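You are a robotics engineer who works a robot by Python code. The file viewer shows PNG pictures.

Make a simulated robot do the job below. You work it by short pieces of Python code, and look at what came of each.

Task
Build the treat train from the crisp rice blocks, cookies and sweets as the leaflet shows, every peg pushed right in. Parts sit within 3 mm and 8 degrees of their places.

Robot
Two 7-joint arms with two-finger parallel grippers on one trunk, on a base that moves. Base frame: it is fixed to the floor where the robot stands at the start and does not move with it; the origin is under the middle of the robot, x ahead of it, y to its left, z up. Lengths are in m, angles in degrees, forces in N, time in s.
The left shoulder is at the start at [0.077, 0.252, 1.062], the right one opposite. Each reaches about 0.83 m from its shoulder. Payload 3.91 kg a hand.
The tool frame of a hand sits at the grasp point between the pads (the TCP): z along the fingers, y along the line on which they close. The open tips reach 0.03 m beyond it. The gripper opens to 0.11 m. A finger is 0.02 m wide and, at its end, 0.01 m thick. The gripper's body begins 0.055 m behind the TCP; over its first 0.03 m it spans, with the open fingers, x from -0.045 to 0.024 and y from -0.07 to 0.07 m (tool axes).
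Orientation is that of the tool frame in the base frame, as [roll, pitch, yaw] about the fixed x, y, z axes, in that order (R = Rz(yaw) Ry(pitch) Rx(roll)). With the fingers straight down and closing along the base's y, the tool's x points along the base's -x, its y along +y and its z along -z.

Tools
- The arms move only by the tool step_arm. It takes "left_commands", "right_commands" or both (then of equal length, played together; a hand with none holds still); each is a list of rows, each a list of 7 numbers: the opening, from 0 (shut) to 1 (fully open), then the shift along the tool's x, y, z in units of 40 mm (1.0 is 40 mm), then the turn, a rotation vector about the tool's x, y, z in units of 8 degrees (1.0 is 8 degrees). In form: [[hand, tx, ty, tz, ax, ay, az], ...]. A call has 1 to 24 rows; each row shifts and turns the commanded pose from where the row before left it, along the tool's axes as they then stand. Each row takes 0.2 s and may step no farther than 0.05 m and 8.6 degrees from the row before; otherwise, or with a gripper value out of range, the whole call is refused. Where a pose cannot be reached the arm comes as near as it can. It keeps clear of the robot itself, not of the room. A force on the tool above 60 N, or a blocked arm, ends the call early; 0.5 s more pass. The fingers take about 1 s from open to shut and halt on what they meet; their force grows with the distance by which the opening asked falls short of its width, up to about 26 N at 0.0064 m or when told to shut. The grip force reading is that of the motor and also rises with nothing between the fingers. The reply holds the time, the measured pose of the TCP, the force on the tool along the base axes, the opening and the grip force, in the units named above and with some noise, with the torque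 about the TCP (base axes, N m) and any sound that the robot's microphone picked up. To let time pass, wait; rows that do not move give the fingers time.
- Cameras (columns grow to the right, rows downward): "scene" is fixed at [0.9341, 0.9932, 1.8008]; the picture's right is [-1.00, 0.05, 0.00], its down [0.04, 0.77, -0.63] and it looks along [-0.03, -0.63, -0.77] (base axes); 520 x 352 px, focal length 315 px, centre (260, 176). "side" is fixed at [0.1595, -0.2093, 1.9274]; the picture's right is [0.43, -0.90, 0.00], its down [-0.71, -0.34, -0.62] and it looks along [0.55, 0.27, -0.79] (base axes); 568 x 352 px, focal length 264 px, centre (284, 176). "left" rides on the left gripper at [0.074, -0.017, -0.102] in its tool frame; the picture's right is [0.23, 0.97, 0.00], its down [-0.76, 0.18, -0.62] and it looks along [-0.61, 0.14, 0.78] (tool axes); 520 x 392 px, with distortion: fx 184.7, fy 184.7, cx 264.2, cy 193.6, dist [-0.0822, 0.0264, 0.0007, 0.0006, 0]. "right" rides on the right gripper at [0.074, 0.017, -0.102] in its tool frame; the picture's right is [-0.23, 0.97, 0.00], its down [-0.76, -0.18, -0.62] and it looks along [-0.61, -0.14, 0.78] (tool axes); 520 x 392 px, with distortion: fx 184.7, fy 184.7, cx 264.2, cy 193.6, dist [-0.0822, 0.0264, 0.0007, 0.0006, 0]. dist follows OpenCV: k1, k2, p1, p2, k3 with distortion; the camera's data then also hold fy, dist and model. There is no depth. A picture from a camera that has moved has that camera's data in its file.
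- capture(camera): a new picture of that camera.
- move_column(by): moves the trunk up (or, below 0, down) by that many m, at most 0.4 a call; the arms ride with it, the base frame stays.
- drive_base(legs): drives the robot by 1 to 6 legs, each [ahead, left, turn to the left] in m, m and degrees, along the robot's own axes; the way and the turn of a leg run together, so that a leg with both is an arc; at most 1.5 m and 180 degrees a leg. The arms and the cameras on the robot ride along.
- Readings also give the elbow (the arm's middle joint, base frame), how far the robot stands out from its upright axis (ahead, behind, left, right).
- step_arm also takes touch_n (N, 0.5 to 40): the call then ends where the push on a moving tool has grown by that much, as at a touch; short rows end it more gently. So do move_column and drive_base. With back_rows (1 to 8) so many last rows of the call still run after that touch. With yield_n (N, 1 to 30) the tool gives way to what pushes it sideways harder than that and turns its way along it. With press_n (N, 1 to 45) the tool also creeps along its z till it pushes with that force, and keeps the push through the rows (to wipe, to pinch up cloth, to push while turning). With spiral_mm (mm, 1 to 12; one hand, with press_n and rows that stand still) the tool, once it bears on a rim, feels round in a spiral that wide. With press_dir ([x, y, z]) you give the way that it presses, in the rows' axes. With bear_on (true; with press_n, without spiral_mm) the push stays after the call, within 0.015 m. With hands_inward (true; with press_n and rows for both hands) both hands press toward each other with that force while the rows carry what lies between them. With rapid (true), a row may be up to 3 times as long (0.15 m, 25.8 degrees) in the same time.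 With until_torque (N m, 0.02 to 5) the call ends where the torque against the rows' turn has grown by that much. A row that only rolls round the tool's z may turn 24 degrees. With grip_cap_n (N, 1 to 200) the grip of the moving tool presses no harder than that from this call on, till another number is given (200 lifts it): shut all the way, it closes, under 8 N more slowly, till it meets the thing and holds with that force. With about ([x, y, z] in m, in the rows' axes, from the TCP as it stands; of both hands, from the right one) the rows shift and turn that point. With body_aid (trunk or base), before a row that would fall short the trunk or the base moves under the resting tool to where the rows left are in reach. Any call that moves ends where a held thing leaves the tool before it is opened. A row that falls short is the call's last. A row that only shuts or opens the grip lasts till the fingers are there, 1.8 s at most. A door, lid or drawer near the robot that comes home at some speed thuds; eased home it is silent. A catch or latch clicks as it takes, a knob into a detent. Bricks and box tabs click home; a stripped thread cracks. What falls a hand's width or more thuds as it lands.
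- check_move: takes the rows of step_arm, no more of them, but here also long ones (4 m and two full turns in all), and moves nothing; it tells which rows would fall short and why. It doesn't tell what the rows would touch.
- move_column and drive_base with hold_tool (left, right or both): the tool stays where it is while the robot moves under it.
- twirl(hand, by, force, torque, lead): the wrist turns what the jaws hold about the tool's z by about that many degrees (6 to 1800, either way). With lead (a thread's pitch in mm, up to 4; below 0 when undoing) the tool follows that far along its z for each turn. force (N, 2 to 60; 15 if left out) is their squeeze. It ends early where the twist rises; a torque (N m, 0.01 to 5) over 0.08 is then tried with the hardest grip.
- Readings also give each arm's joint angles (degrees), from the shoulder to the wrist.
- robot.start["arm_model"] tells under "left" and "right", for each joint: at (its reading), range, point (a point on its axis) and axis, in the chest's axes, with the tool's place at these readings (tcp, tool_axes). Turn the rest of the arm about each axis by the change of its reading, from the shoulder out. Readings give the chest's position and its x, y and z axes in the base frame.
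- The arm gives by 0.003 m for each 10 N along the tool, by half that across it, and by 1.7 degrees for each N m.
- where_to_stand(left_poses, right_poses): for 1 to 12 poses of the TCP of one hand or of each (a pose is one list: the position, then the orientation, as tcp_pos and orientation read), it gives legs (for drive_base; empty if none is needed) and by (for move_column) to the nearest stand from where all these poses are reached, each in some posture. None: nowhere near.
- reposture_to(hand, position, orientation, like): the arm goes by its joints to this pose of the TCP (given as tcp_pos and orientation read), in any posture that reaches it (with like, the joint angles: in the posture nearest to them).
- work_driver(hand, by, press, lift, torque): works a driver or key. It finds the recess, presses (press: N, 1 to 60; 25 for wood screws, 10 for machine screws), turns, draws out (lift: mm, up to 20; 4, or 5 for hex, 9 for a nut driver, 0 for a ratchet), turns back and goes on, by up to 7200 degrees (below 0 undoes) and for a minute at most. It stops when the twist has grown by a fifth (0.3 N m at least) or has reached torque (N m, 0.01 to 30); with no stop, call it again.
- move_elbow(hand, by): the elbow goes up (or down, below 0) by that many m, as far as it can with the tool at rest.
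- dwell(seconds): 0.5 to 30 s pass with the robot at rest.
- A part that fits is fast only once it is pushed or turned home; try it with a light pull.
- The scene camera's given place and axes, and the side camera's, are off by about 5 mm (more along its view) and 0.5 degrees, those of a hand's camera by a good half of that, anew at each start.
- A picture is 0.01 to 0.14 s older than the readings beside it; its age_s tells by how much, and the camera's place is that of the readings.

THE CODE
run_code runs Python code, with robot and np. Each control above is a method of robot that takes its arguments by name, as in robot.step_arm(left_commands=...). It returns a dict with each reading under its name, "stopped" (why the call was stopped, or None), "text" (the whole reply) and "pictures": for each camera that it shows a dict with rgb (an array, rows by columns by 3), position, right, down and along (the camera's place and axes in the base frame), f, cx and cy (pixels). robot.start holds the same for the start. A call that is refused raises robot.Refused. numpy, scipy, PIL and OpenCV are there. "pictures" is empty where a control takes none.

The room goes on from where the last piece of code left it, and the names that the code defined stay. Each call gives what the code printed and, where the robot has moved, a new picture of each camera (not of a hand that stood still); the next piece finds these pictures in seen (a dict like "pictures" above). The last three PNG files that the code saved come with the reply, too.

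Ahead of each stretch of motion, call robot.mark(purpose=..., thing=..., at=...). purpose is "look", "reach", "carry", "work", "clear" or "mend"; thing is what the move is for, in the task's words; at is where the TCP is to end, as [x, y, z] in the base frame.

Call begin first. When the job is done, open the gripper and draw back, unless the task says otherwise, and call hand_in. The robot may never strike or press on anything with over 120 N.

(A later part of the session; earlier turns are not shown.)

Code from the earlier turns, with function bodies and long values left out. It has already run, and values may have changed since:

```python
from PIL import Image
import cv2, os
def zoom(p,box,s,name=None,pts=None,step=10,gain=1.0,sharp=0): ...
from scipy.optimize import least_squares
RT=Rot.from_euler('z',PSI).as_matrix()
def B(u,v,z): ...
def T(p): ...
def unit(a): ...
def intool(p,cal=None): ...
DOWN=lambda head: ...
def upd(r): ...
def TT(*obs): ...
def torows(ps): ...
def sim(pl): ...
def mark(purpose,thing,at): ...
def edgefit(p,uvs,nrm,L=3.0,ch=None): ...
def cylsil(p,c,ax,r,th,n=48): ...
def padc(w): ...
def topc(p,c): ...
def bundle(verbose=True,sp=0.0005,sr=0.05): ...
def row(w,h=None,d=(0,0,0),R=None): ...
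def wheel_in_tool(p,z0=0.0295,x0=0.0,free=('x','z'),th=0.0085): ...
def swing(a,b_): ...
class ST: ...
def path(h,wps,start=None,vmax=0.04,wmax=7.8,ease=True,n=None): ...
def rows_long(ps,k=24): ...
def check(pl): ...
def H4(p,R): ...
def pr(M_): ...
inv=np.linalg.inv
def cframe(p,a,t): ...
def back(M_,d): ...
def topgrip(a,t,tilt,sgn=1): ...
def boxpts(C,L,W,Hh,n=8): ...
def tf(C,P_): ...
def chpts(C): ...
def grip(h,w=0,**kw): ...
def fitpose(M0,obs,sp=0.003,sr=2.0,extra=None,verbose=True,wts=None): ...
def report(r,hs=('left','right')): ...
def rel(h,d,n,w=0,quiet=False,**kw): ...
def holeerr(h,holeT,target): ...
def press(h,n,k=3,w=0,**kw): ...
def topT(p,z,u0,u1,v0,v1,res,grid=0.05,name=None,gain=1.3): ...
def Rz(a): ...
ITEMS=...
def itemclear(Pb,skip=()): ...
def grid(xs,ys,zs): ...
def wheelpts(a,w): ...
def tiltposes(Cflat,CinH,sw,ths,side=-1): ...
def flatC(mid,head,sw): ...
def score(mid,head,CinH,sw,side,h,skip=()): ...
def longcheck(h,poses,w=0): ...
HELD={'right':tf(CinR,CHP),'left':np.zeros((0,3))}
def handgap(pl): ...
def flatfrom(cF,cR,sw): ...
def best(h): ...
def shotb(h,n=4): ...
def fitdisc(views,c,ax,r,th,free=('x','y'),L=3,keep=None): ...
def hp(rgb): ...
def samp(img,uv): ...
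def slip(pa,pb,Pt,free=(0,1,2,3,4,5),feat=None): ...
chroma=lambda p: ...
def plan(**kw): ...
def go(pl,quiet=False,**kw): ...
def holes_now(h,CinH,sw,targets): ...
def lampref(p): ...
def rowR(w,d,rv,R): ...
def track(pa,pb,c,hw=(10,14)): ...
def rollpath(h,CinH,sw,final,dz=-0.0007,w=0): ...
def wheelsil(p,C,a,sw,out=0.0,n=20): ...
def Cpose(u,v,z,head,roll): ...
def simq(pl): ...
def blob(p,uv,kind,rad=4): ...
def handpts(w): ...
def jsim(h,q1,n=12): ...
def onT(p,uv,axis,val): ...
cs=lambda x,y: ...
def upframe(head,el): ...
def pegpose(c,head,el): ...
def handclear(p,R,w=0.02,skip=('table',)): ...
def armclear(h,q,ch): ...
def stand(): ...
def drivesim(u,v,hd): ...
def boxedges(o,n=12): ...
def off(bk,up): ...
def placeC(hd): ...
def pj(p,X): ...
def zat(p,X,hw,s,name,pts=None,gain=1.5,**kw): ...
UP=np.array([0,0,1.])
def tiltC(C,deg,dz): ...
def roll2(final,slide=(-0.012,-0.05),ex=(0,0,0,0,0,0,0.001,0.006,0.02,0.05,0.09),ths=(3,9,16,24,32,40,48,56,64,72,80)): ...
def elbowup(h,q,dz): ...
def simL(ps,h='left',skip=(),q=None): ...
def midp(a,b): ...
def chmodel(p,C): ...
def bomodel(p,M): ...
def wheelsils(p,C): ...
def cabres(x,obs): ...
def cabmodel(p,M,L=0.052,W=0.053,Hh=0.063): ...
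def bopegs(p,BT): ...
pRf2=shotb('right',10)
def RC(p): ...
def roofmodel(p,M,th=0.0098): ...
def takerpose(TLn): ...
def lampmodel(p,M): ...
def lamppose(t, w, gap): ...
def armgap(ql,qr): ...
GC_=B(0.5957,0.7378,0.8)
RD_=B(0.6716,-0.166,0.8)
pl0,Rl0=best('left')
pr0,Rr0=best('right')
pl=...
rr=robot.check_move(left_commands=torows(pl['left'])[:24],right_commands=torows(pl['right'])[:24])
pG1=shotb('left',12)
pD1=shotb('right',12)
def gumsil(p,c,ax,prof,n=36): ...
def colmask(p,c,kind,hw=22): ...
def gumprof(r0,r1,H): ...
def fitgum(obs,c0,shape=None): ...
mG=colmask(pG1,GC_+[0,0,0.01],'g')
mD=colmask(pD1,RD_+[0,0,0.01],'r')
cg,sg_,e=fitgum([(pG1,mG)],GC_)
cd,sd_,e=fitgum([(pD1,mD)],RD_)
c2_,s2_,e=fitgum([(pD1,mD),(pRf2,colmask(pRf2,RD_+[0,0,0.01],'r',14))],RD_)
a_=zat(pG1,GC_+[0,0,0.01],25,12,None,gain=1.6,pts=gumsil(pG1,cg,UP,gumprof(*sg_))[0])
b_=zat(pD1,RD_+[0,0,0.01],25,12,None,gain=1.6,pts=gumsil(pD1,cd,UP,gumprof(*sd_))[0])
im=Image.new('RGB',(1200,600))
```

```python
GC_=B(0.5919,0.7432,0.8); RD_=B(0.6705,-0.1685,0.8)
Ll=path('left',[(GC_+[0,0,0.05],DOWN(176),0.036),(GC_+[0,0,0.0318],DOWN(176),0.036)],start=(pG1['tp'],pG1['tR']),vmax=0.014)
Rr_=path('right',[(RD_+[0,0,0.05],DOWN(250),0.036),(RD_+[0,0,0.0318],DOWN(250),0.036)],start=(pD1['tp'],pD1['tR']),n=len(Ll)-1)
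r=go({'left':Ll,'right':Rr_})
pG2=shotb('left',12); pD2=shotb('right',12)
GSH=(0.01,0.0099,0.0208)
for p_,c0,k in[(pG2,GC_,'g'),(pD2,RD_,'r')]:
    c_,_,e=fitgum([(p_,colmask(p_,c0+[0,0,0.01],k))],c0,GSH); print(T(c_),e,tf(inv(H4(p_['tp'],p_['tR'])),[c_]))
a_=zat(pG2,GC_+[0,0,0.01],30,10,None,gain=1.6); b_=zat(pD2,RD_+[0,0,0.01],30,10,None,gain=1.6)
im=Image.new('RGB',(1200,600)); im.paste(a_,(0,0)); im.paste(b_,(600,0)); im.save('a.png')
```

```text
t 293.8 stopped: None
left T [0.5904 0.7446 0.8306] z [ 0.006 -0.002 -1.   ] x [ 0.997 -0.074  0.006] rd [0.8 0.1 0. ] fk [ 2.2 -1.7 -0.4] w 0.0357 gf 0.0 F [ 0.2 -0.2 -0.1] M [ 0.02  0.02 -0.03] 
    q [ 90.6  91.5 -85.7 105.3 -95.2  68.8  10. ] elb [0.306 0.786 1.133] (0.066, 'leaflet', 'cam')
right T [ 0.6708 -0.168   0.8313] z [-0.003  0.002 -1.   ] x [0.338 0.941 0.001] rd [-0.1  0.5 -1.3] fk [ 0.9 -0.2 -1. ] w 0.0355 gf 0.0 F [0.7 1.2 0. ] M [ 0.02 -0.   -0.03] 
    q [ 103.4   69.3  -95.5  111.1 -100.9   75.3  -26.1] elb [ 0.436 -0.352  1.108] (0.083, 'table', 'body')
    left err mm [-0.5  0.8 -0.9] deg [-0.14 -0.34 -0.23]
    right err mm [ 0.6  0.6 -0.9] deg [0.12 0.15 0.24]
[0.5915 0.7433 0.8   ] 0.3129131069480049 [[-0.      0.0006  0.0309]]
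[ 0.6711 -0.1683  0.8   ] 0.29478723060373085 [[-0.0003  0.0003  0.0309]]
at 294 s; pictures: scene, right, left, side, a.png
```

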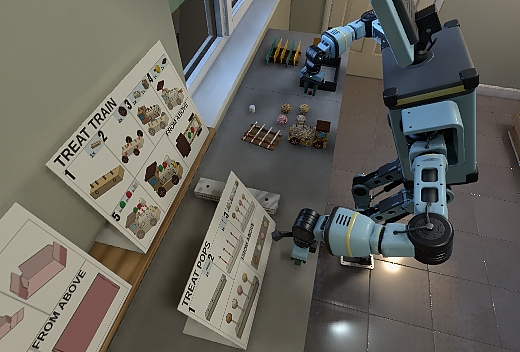

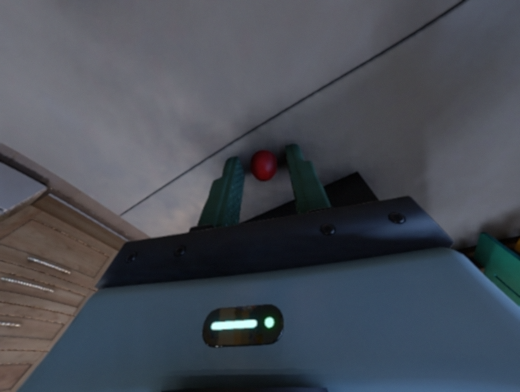

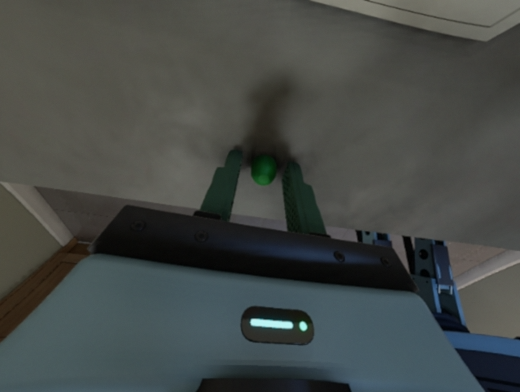

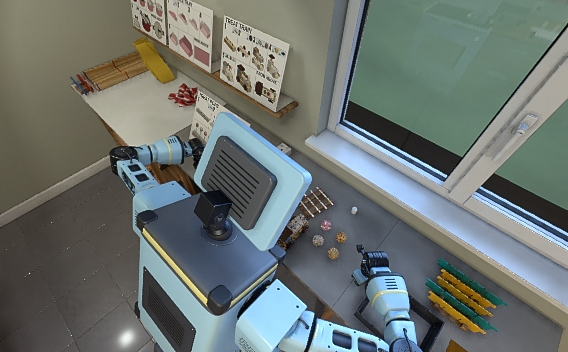

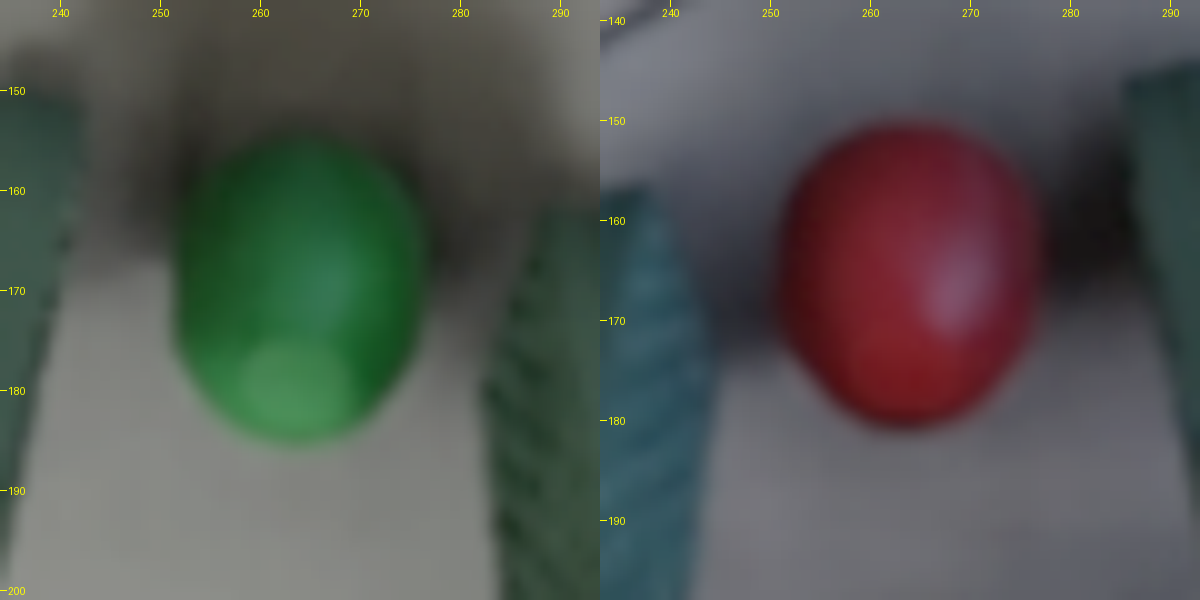

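```python
r=upd(robot.step_arm(left_commands=[row(0.028),row(0)],right_commands=[row(0.028),row(0)],grip_cap_n=10)); report(r)
pG3=shotb('left',12); pD3=shotb('right',12)
ok=0.017<r['left_gripper_width']<0.022 and 0.017<r['right_gripper_width']<0.022
if ok:
    mark('carry','green and red gumdrops',B(0.634,0.182,0.91))
    pl=plan(left=[(pG3['tp']+B(0,-0.004,0.022),pG3['tR'],0)],right=[(pD3['tp']+B(0,0.003,0.022),pD3['tR'],0)],vmax=0.01); r=go(pl)
pG4=shotb('left',12); pD4=shotb('right',12)
print(track(pG3,pG4,(264,172),(12,9)),track(pD3,pD4,(264,168),(12,9)))
ims=[zoom(p_,(234,138,294,198),9.6,None,gain=1.6) for p_ in(pG3,pD3,pG4,pD4)]
im=Image.new('RGB',(1160,1160))
for i,a_ in enumerate(ims): im.paste(a_,((i%2)*580,(i//2)*580))
im.save('a.png')
```

```text
t 295.1 stopped: None
left T [0.5905 0.7446 0.8308] z [ 0.006 -0.002 -1.   ] x [ 0.997 -0.074  0.006] rd [0.7 0.1 0. ] fk [ 1.6 -1.8 -1.1] w 0.0199 gf 9.4 F [-0.5 -0.6 -0.5] M [-0.    0.04  0.01] 
    q [ 90.5  91.5 -85.7 105.3 -95.2  68.8  10. ] elb [0.306 0.786 1.133] (0.066, 'leaflet', 'cam')
right T [ 0.6703 -0.1676  0.8304] z [-0.007 -0.002 -1.   ] x [ 0.346  0.938 -0.004] rd [ 0.6  0.  -0.3] fk [ 1.8 -0.2 -0.5] w 0.0193 gf 7.7 F [0.4 0.4 0.5] M [-0.01 -0.02  0.01] 
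    q [ 103.4   69.   -95.5  110.8 -100.7   75.6  -25.8] elb [ 0.438 -0.351  1.104] (0.083, 'table', 'body')
t 296.3 stopped: None
left T [0.5917 0.7398 0.8551] z [ 0.004 -0.003 -1.   ] x [ 0.997 -0.075  0.004] rd [ 0.4  0.3 -0.7] fk [ 1.3 -1.5 -2. ] w 0.0199 gf 9.8 F [ 0.5  0.4 -0.2] M [0.   0.02 0.02] 
    q [ 91.8  92.6 -83.2 107.3 -94.3  72.5  10.6] elb [0.299 0.784 1.136] (0.076, 'strut', 'cam')
right T [ 0.6704 -0.1647  0.8552] z [-0.008 -0.002 -1.   ] x [ 0.345  0.938 -0.005] rd [ 1.7  1.7 -0.8] fk [ 0.9 -0.5 -2.4] w 0.0193 gf 8.7 F [0.9 0.7 0.2] M [-0.01 -0.    0.05] 
    q [105.2  69.7 -93.8 112.5 -99.   78.8 -25.3] elb [ 0.439 -0.354  1.11 ] (0.105, 'table', 'body')
    left err mm [ 0.9 -0.6  1.8] deg [-0.04  0.13 -0.07]
    right err mm [0.1 0.3 1.9] deg [-0.01  0.04  0.03]
[-0.26  0.58] [ 0.16 -0.34]
at 296 s; pictures: scene, right, left, side, a.png
```

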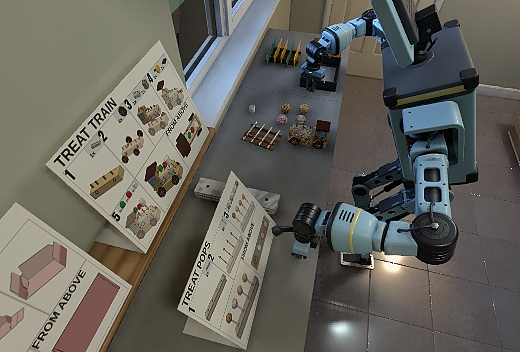

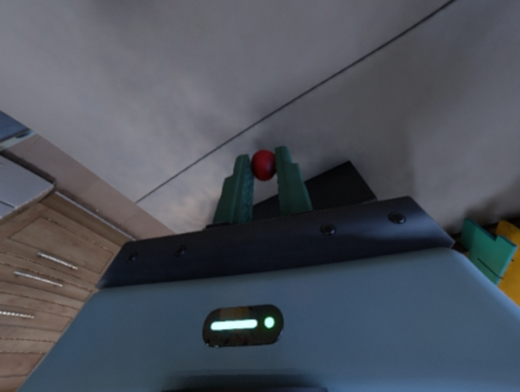

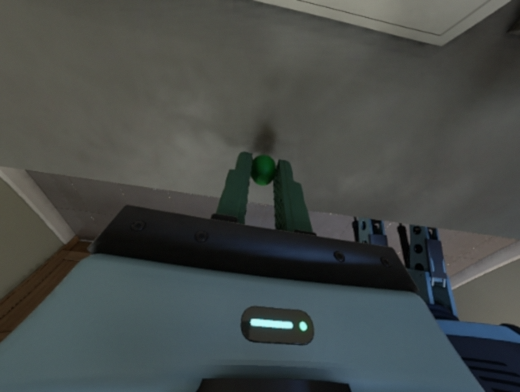

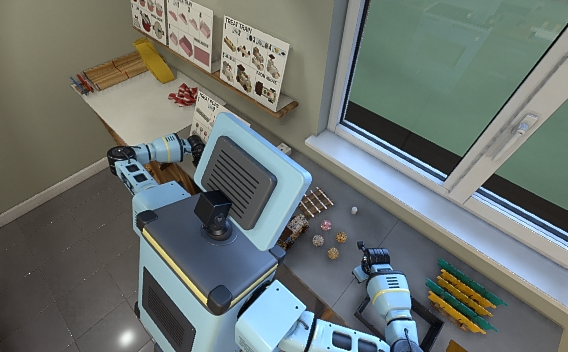

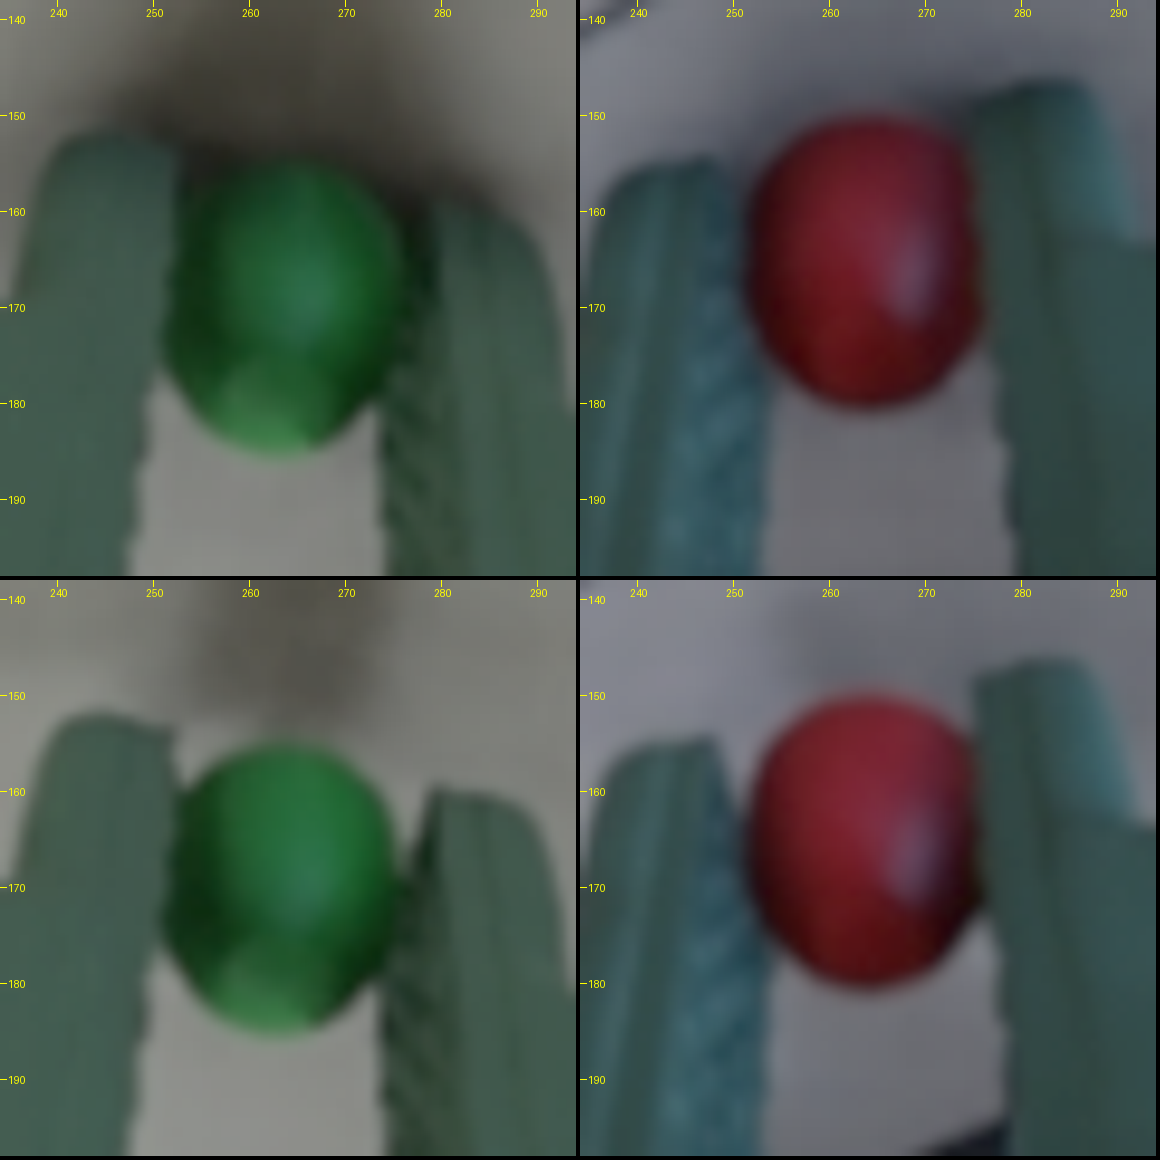

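```python
for p_,c0,k in[(pG4,GC_,'g'),(pD4,RD_,'r')]:
    pi=intool(p_); an=np.linspace(0,2*np.pi,36,endpoint=False); N=np.stack([np.cos(an),np.sin(an)],1); m=colmask(pi,np.array([0,0,0.02]),k); sup=(N@m.T).max(1); sel=np.abs(N[:,1])>0.75
    s=least_squares(lambda x:((gumsil(pi,np.array([x[0],x[1],0.0306]),np.array([0,0,-1.]),gumprof(*GSH))[0]*N).sum(1)-sup)[sel],[0,0],x_scale=1e-3); print(k,s.x,s.fun.round(1))
ITEMS.pop('green'); ITEMS.pop('red')
BT=cframe(B(0.6603,0.1818,0.8337),[1,-0.003,0],[0,0,1])
SP=tf(BT,[[a_,0,0.044] for a_ in(-0.0265,0.003,0.0345)]); print(SP@RT)
HELD['left']=grid([-0.01,0.01],[-0.01,0.01],[0.031,0.012]); HELD['right']=HELD['left'].copy()
pl0,Rl0=best('left'); pr0,Rr0=best('right')
pl=plan(left=[(B(0.60,0.66,0.905),DOWN(177),0),(B(0.635,0.36,0.945),DOWN(180),0),(SP[0]+[0,0,0.0306+0.039],DOWN(180),0)],right=[(pr0+B(0,0.04,0.055),DOWN(240),0),(B(0.667,-0.01,0.945),DOWN(200),0)],vmax=0.04)
simL(pl['left']); g=handgap(pl)
rr=robot.check_move(left_commands=torows(pl['left'])[:24],right_commands=torows(pl['right'])[:24]); print(rr['text'])
```

```text
g [-0.0003  0.0024] [-4.4 -3.  -1.2  0.5  0.8  0.2 -0.2 -0.7 -1.1 -2.4 -1.7 -1.5 -1.3 -1.  -0.5 -0.1  0.6  0.6]
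r [0.0002 0.0004] [ 0.4  0.2  0.2  0.1  0.1  0.   0.   0.1  0.2  0.4  0.3  0.1  0.1 -0.   0.   0.   0.1  0.2]
[[0.6338 0.1819 0.8777]
 [0.6633 0.1818 0.8777]
 [0.6948 0.1817 0.8777]]
[0.593 0.729 0.863] [ 0. -0. -1.] [ 93.  93. -82. 109. -94.  74.  12.] 0.0 [0.3  0.79 1.14] (0.133, 'strut', 'wrist') (0.0813, 'leaflet') (0.0926, 'leaflet')
[0.596 0.703 0.883] [ 0. -0. -1.] [ 94.  92. -80. 114. -94.  78.  18.] 0.0 [0.3  0.79 1.14] (0.135, 'strut', 'wrist') (0.0891, 'leaflet') (0.0987, 'leaflet')
[0.599 0.668 0.902] [ 0. -0. -1.] [ 96.  90. -78. 118. -94.  82.  25.] 0.0 [0.32 0.78 1.14] (0.145, 'strut', 'wrist') (0.0958, 'leaflet') (0.1055, 'leaflet')
[0.603 0.631 0.912] [-0.  0. -1.] [ 97.  87. -77. 122. -94.  85.  32.] 0.0 [0.34 0.78 1.13] (0.151, 'leaflet', 'wrist') (0.0971, 'leaflet') (0.0976, 'bar')
[0.609 0.593 0.92 ] [-0.  0. -1.] [ 98.  82. -76. 125. -94.  88.  40.] 0.0 [0.36 0.78 1.12] (0.154, 'leaflet', 'wrist') (0.095, 'bar') (0.0946, 'bar')
[0.615 0.553 0.927] [-0.  0. -1.] [100.  76. -76. 127. -94.  91.  48.] 0.0 [0.39 0.77 1.12] (0.163, 'leaflet', 'wrist') (0.0937, 'bar') (0.0936, 'bar')
[0.621 0.513 0.933] [-0.  0. -1.] [101.  69. -75. 128. -94.  93.  56.] 0.0 [0.43 0.75 1.11] (0.179, 'leaflet', 'wrist') (0.0929, 'bar') (0.0928, 'bar')
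[0.627 0.471 0.938] [-0.  0. -1.] [102.  62. -75. 128. -94.  95.  63.] 0.0 [0.47 0.73 1.1 ] (0.193, 'bar', 'wrist') (0.0966, 'bar') (0.1032, 'bar')
[0.631 0.43  0.942] [-0.  0. -1.] [103.  55. -76. 127. -94.  97.  70.] 0.0 [0.5  0.71 1.1 ] (0.195, 'leaflet', 'fore') (0.1155, 'bar') (0.1271, 'bar')
[0.634 0.389 0.944] [-0.  0. -1.] [104.  47. -77. 125. -95.  98.  76.] 0.0 [0.53 0.68 1.09] (0.198, 'leaflet', 'fore') (0.1401, 'cabT') (0.1583, 'bar')
[0.635 0.348 0.945] [-0.  0. -1.] [105.  40. -77. 123. -95.  99.  81.] 0.0 [0.56 0.64 1.09] (0.195, 'leaflet', 'elbow') (0.1068, 'cabT') (0.1283, 'cabT')
[0.635 0.308 0.946] [-0.  0. -1.] [105.  33. -78. 120. -96. 100.  85.] 0.0 [0.58 0.61 1.09] (0.177, 'leaflet', 'elbow') (0.0698, 'cabT') (0.0883, 'cabT')
[0.635 0.267 0.947] [-0.  0. -1.] [106.  25. -79. 116. -96. 100.  89.] 0.0 [0.6  0.57 1.09] (0.171, 'leaflet', 'elbow') (0.0319, 'cabT') (0.0488, 'cabT')
[0.634 0.226 0.947] [-0.  0. -1.] [106.  18. -80. 111. -97. 100.  91.] 0.0 [0.61 0.53 1.09] (0.176, 'leaflet', 'elbow') (0.0158, 'cabT') (0.0163, 'cabT')
[0.634 0.195 0.947] [-0.  0. -1.] [107.  13. -80. 107. -97. 100.  92.] 0.0 [0.62 0.5  1.09] (0.182, 'bar', 'elbow') (0.0155, 'cabT') (0.015, 'cabT')
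[0.634 0.182 0.947] [-0.  0. -1.] [107.  11. -81. 105. -97. 100.  93.] 0.0 [0.62 0.49 1.09] (0.183, 'bar', 'elbow') (0.0153, 'cabT') (0.0148, 'cabT')
hand gap 0.049 items (0.0148, 'cabT')
every row is in reach
at 296 s; pictures: scene, side
```

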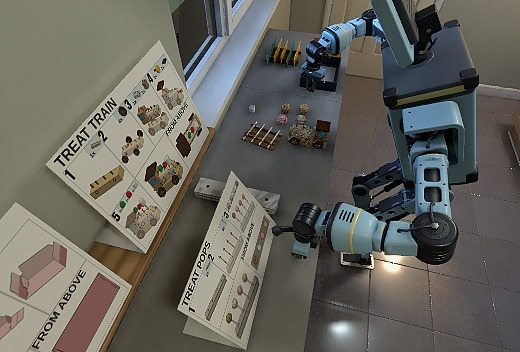

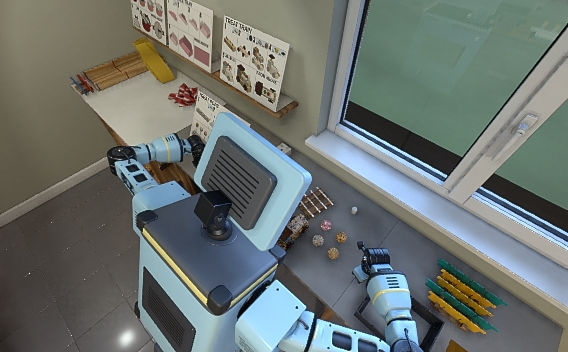

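```python
mark('carry','green gumdrop',SP[0]+[0,0,0.0306])
r=go(pl)
pG5=shotb('left',16); pD5=shotb('right',8)
def spegs(p): return pj(p,np.vstack([SP,SP+[0,0,0.0115]]))
zoom(pG5,(235,60,305,195),8,'a.png',pts=spegs(pG5),gain=1.6,sharp=0.3)
print(spegs(pG5))
```

```text
t 300.0 stopped: None
left T [0.6381 0.1821 0.9467] z [ 0.002 -0.001 -1.   ] x [ 1.    -0.001  0.002] rd [-2.3 -0.2 -1. ] fk [-0.  -0.1  1. ] w 0.0199 gf 9.2 F [ 0.5  0.4 -0.3] M [0.01 0.   0.  ] 
    q [106.6  10.4 -80.2 104.5 -97.6 100.   92. ] elb [0.617 0.487 1.087] (0.182, 'bar', 'elbow')
right T [ 0.6652 -0.0092  0.9452] z [ 0.005 -0.    -1.   ] x [0.938 0.347 0.005] rd [ 1.1  0.9 -1.7] fk [ 1.9  0.9 -0. ] w 0.0193 gf 8.2 F [-0.2 -1.  -0.6] M [0.02 0.02 0.  ] 
    q [112.9  50.3 -86.6 119.8 -91.9  91.6  49.6] elb [ 0.53  -0.288  1.126] (0.198, 'table', 'body')
    left err mm [ 3.5  0.1 -0.2] deg [-0.06 -0.1  -0.05]
    right err mm [-0.8  1.4  0. ] deg [-0.01 -0.31  0.33]
[[262.8791 149.6203]
 [270.064  121.0315]
 [279.4075  84.1407]
 [262.7541 154.8009]
 [270.3397 125.0698]
 [280.3258  86.2277]]
at 300 s; pictures: scene, right, left, side, a.png
```

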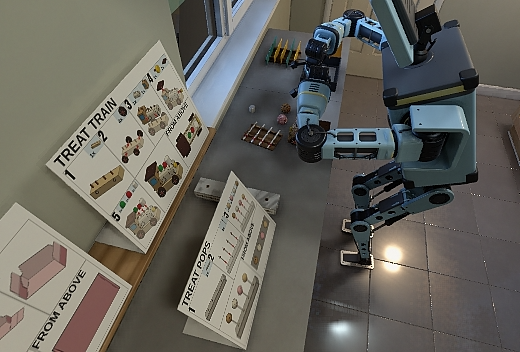

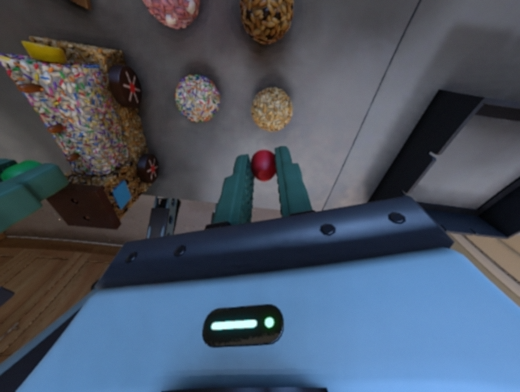

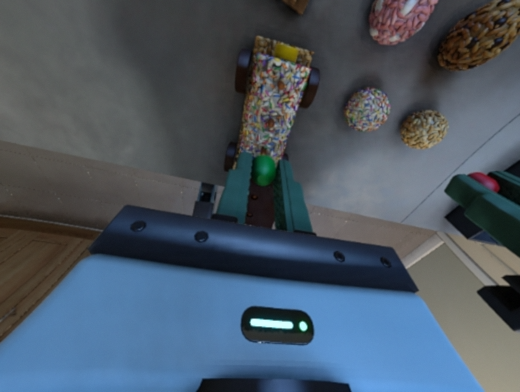

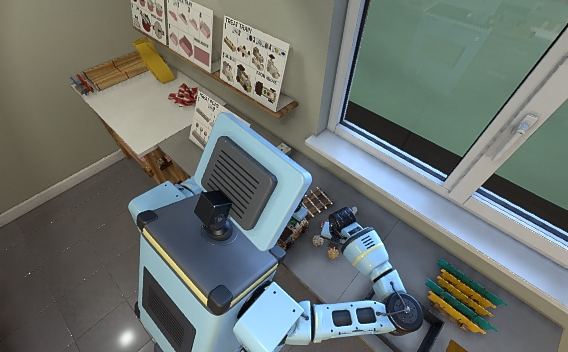

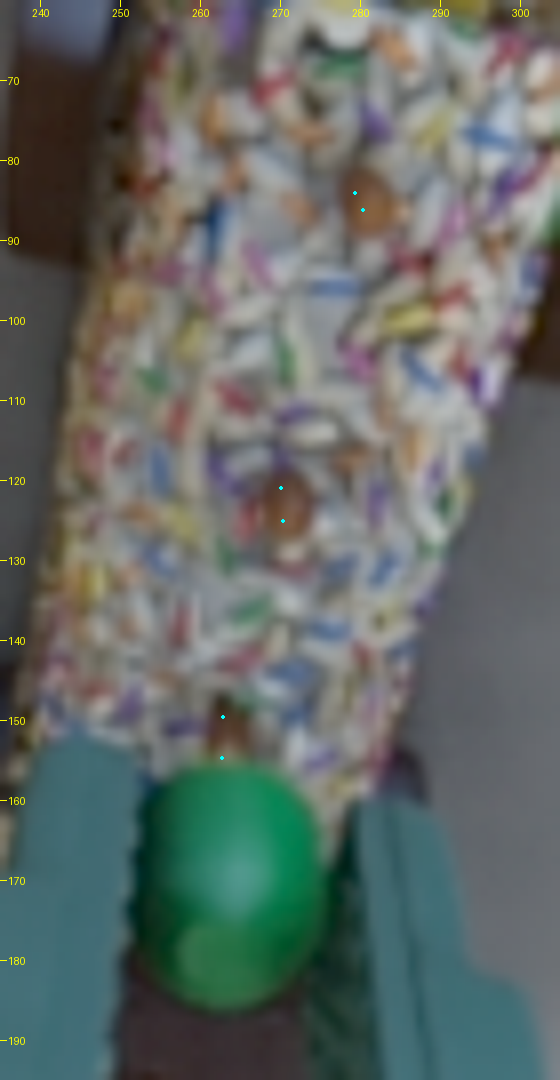

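```python
tg=SP[0]+B(0,-0.0006,0.0306)
pl={'left':path('left',[(tg+[0,0,0.0185],DOWN(180),0)],start=(pG5['tp'],pG5['tR']),vmax=0.012)}
r=go(pl)
pG6=shotb('left',16)
zoom(pG6,(235,60,305,195),8,'a.png',pts=spegs(pG6),gain=1.6,sharp=0.3)
print(spegs(pG6)); print(T(pG6['tp']-tg))
```

```text
t 301.0 stopped: None
left T [0.6326 0.1823 0.9259] z [-0.001 -0.    -1.   ] x [ 1.     0.008 -0.001] rd [-0.6 -1.1 -1.2] fk [ 1.1 -0.3 -0.2] w 0.0199 gf 10.0 F [-0.3  0.2 -0.1] M [ 0.   -0.01  0.03] 
    q [104.6  10.7 -82.  105.1 -99.8  98.4  92.8] elb [0.614 0.485 1.077] (0.172, 'bar', 'elbow')
    left err mm [-1.1  0.6 -1. ] deg [-0.02  0.08  0.44]
[[263.7334 155.1102]
 [272.2596 123.4454]
 [283.6414  81.4878]
 [263.6254 161.2989]
 [272.6977 128.2587]
 [285.0015  83.7654]]
[-0.0011  0.0006  0.0175]
at 301 s; pictures: scene, left, side, a.png
```

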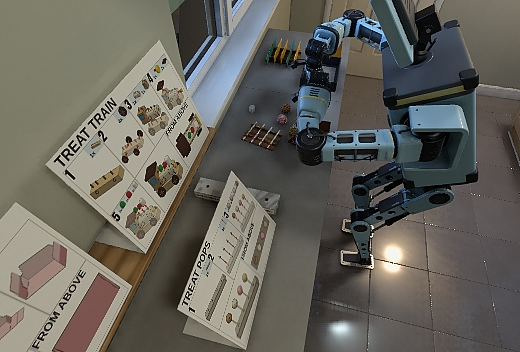

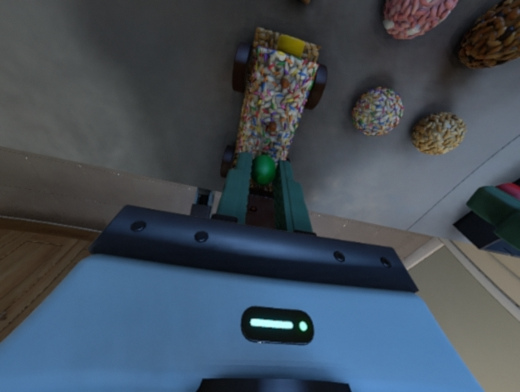

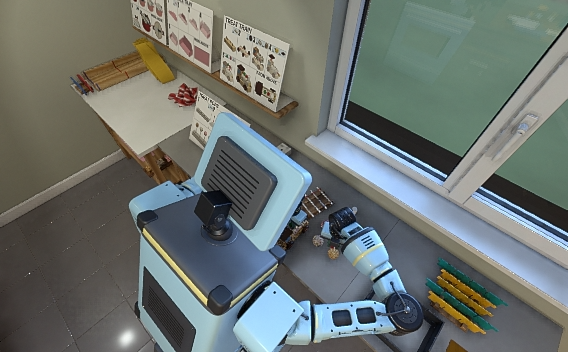

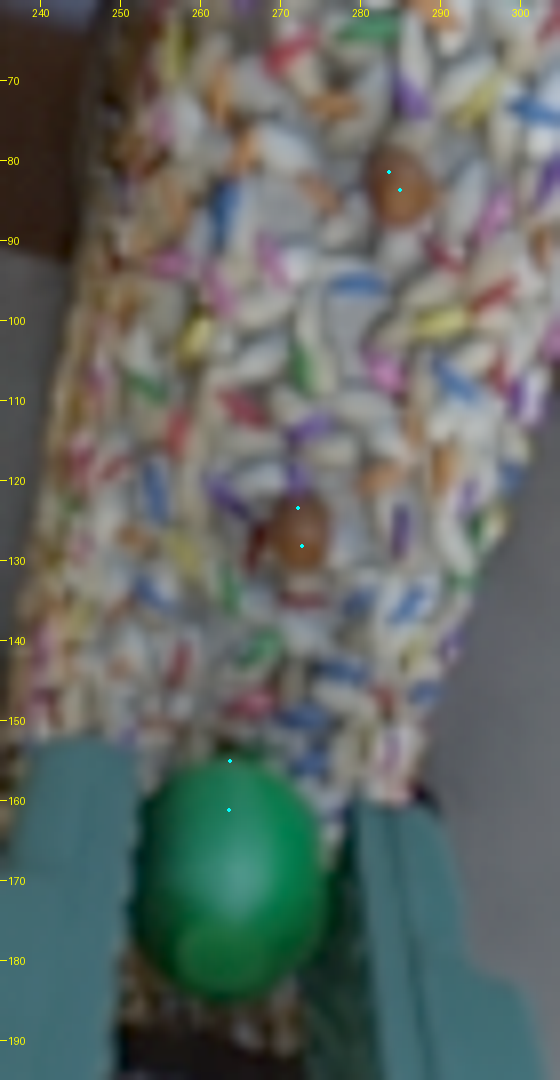

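```python
p=shotb('left',6); print(T(best('left')[0]), T(tg), T(SP))
zat(p,SP[1]+[0,0,0.01],70,6,'a.png',pts=spegs(p))
import inspect
```

```text
[0.6327 0.1819 0.9258] [0.6338 0.1813 0.9083] [[ 0.4399  0.0001  0.5961]
 [ 0.8451 -0.0121  1.0888]
 [ 0.7179 -0.0206  0.8777]]
at 301 s; pictures: a.png
```

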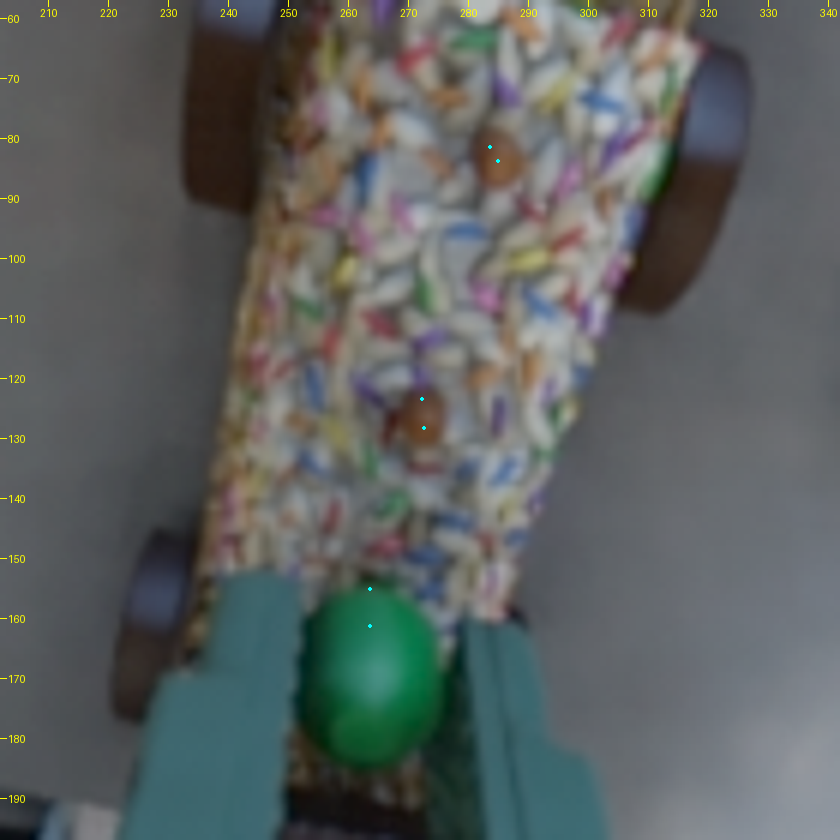

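```python
p0,R0=best('left'); gb=p0+R0@np.array([-0.0002,0,0.0306]); d=T(SP[0]+B(-0.0003,-0.0002,0)-gb); print(d*1000, T(R0[:,2]))
mark('work','green gumdrop',tg)
rows=[row(0,d=B(d[0],d[1],-0.0015),R=R0)]+[row(0,d=B(0,0,-0.002),R=R0)]*9
r=upd(robot.step_arm(left_commands=rows,touch_n=3.5)); report(r,['left'])
p1,R1=best('left'); print(T(p1+R1@np.array([-0.0002,0,0.0306])))
p=shotb('left',4); zat(p,SP[1]+[0,0,0.0],80,5,'a.png',pts=spegs(p))
```

```text
[  0.9934  -0.1976 -17.5464] [-0.0013 -0.0004 -1.    ]
t 303.5 stopped: stopped in row 10 (left hand): the force on the tool changed by as much as was asked; the commanded pose now lies on the row's line, as far along as the tool got
left T [0.6338 0.1816 0.9124] z [ 0.001 -0.    -1.   ] x [1.    0.009 0.001] rd [ 0.  -0.7 -0.7] fk [ 1.3  0.2 -0.7] w 0.0199 gf 9.4 F [ 1.   0.3 -0.3] M [ 0.06 -0.   -0.01] 
    q [ 103.4   10.8  -83.1  104.6 -101.4   97.3   92.2] elb [0.613 0.486 1.068] (0.165, 'table', 'body')
[0.634  0.1815 0.8817]
at 304 s; pictures: scene, left, side, a.png
```

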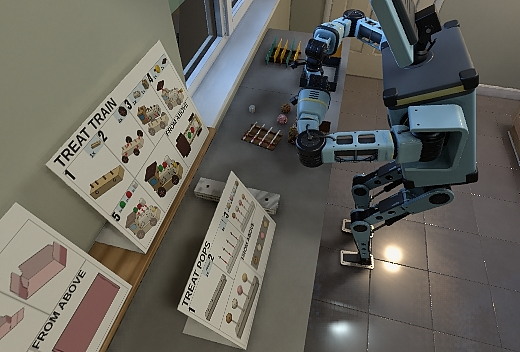

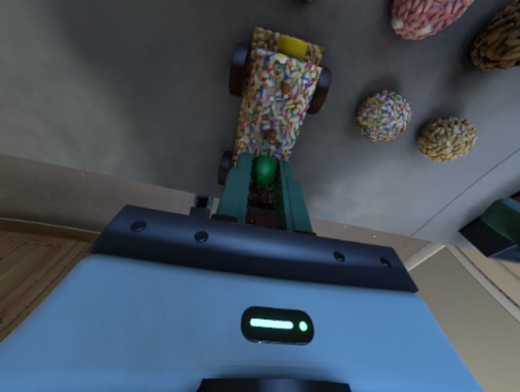

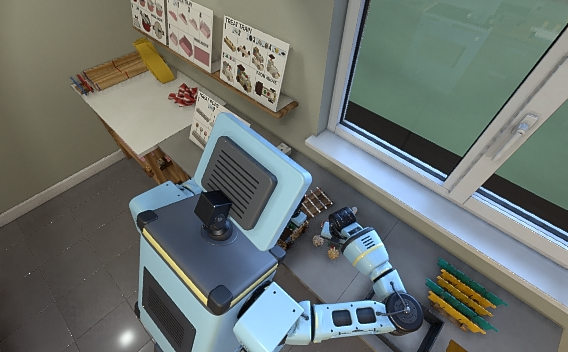

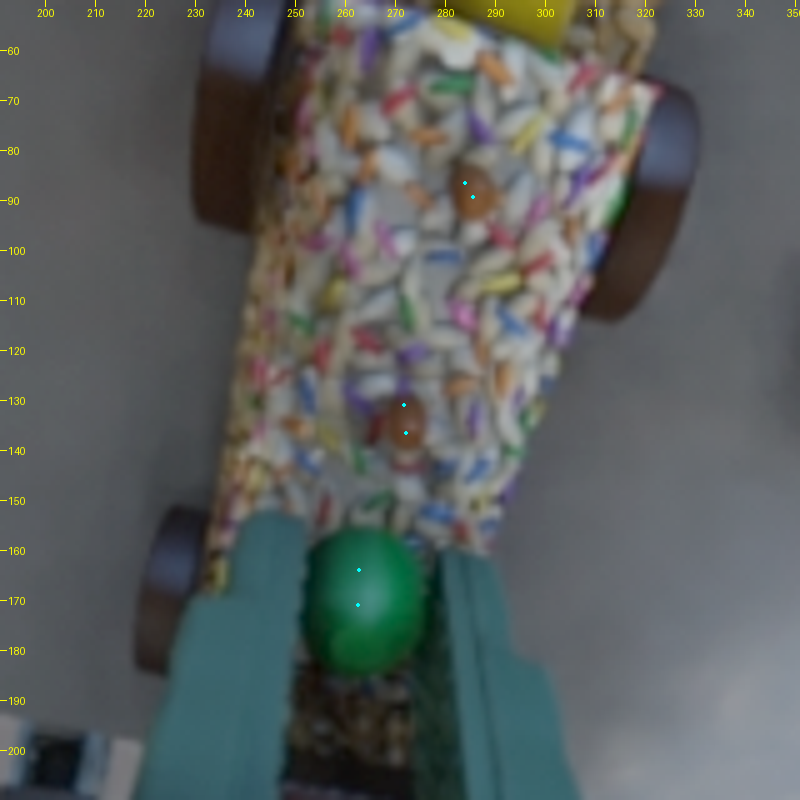

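```python
r=press('left',7,7)
p1,R1=best('left'); print(T(p1+R1@np.array([-0.0002,0,0.0306])))
p=shotb('left',4); zat(p,SP[1]+[0,0,0.0],80,5,'a.png',pts=spegs(p))
```

```text
t 305.1 stopped: None
left T [0.6337 0.1816 0.9123] z [ 0.003 -0.001 -1.   ] x [1.    0.009 0.003] rd [-0.  -0.7 -0.7] fk [ 1.5  0.3 -0.5] w 0.0199 gf 9.3 F [-1.1  1.7  7.3] M [ 0.02 -0.05 -0.01] 
    q [ 103.4   10.8  -83.1  104.6 -101.5   97.3   92.2] elb [0.613 0.486 1.068] (0.165, 'table', 'body')
[0.6341 0.1814 0.8817]
at 305 s; pictures: scene, side, a.png
```

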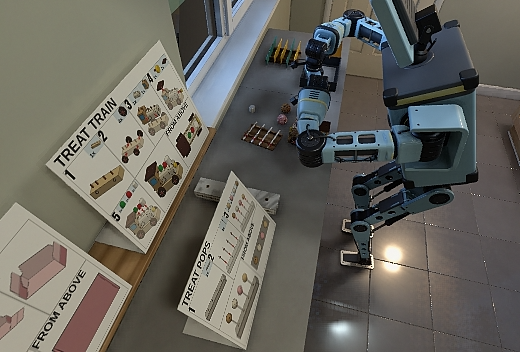

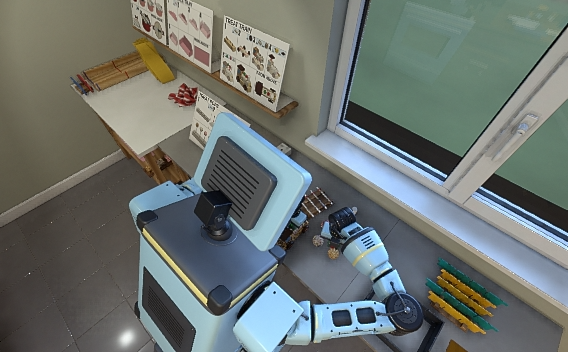

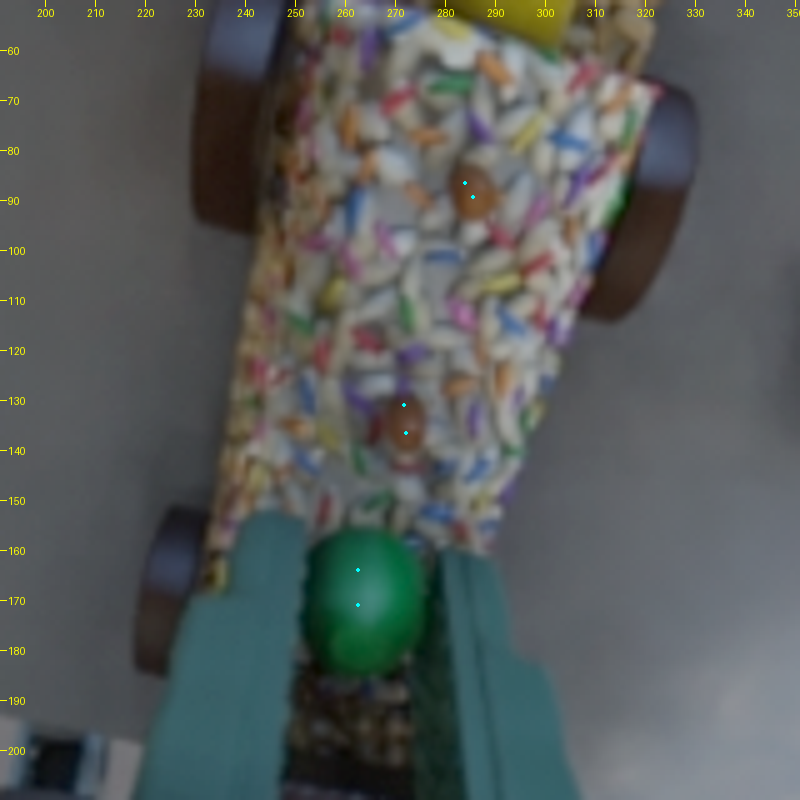

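```python
pR=shotb('right',8); pL=shotb('left',8)
Image.fromarray(pR['rgb'].astype(np.uint8)).resize((1040,784),Image.BICUBIC).save('a.png')
print(pj(pR,SP))
zat(pR,SP[1]+[0,0,0.0],50,9,'b.png',pts=spegs(pR),gain=1.8)
r=upd(robot.dwell(seconds=0.5)) if False else None
import os; print(sorted(os.listdir('.'))[:200]); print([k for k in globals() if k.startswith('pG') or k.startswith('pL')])
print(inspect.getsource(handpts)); print(BT)
```

```text
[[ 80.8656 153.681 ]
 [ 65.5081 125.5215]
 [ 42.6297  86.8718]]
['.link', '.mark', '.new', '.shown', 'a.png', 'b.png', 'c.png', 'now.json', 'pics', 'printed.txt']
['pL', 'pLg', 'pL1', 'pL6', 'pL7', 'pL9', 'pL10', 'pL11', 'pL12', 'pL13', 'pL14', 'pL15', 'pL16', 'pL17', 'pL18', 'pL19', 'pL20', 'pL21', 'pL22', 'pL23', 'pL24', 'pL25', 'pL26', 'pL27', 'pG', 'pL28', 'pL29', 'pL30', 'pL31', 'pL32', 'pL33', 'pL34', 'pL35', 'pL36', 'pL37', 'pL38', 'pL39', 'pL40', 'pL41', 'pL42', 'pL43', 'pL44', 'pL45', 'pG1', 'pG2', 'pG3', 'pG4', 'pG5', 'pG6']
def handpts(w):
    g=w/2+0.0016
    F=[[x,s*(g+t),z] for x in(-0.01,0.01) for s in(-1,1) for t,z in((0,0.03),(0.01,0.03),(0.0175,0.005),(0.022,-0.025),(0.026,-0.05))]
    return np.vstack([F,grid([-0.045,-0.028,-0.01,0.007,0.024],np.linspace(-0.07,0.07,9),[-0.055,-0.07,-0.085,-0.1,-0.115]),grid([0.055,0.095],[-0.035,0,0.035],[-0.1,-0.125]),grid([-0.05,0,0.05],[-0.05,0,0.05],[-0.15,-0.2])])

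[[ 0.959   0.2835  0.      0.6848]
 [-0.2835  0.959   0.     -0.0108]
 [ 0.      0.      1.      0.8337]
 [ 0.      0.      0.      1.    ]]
at 305 s; pictures: a.png, b.png
```

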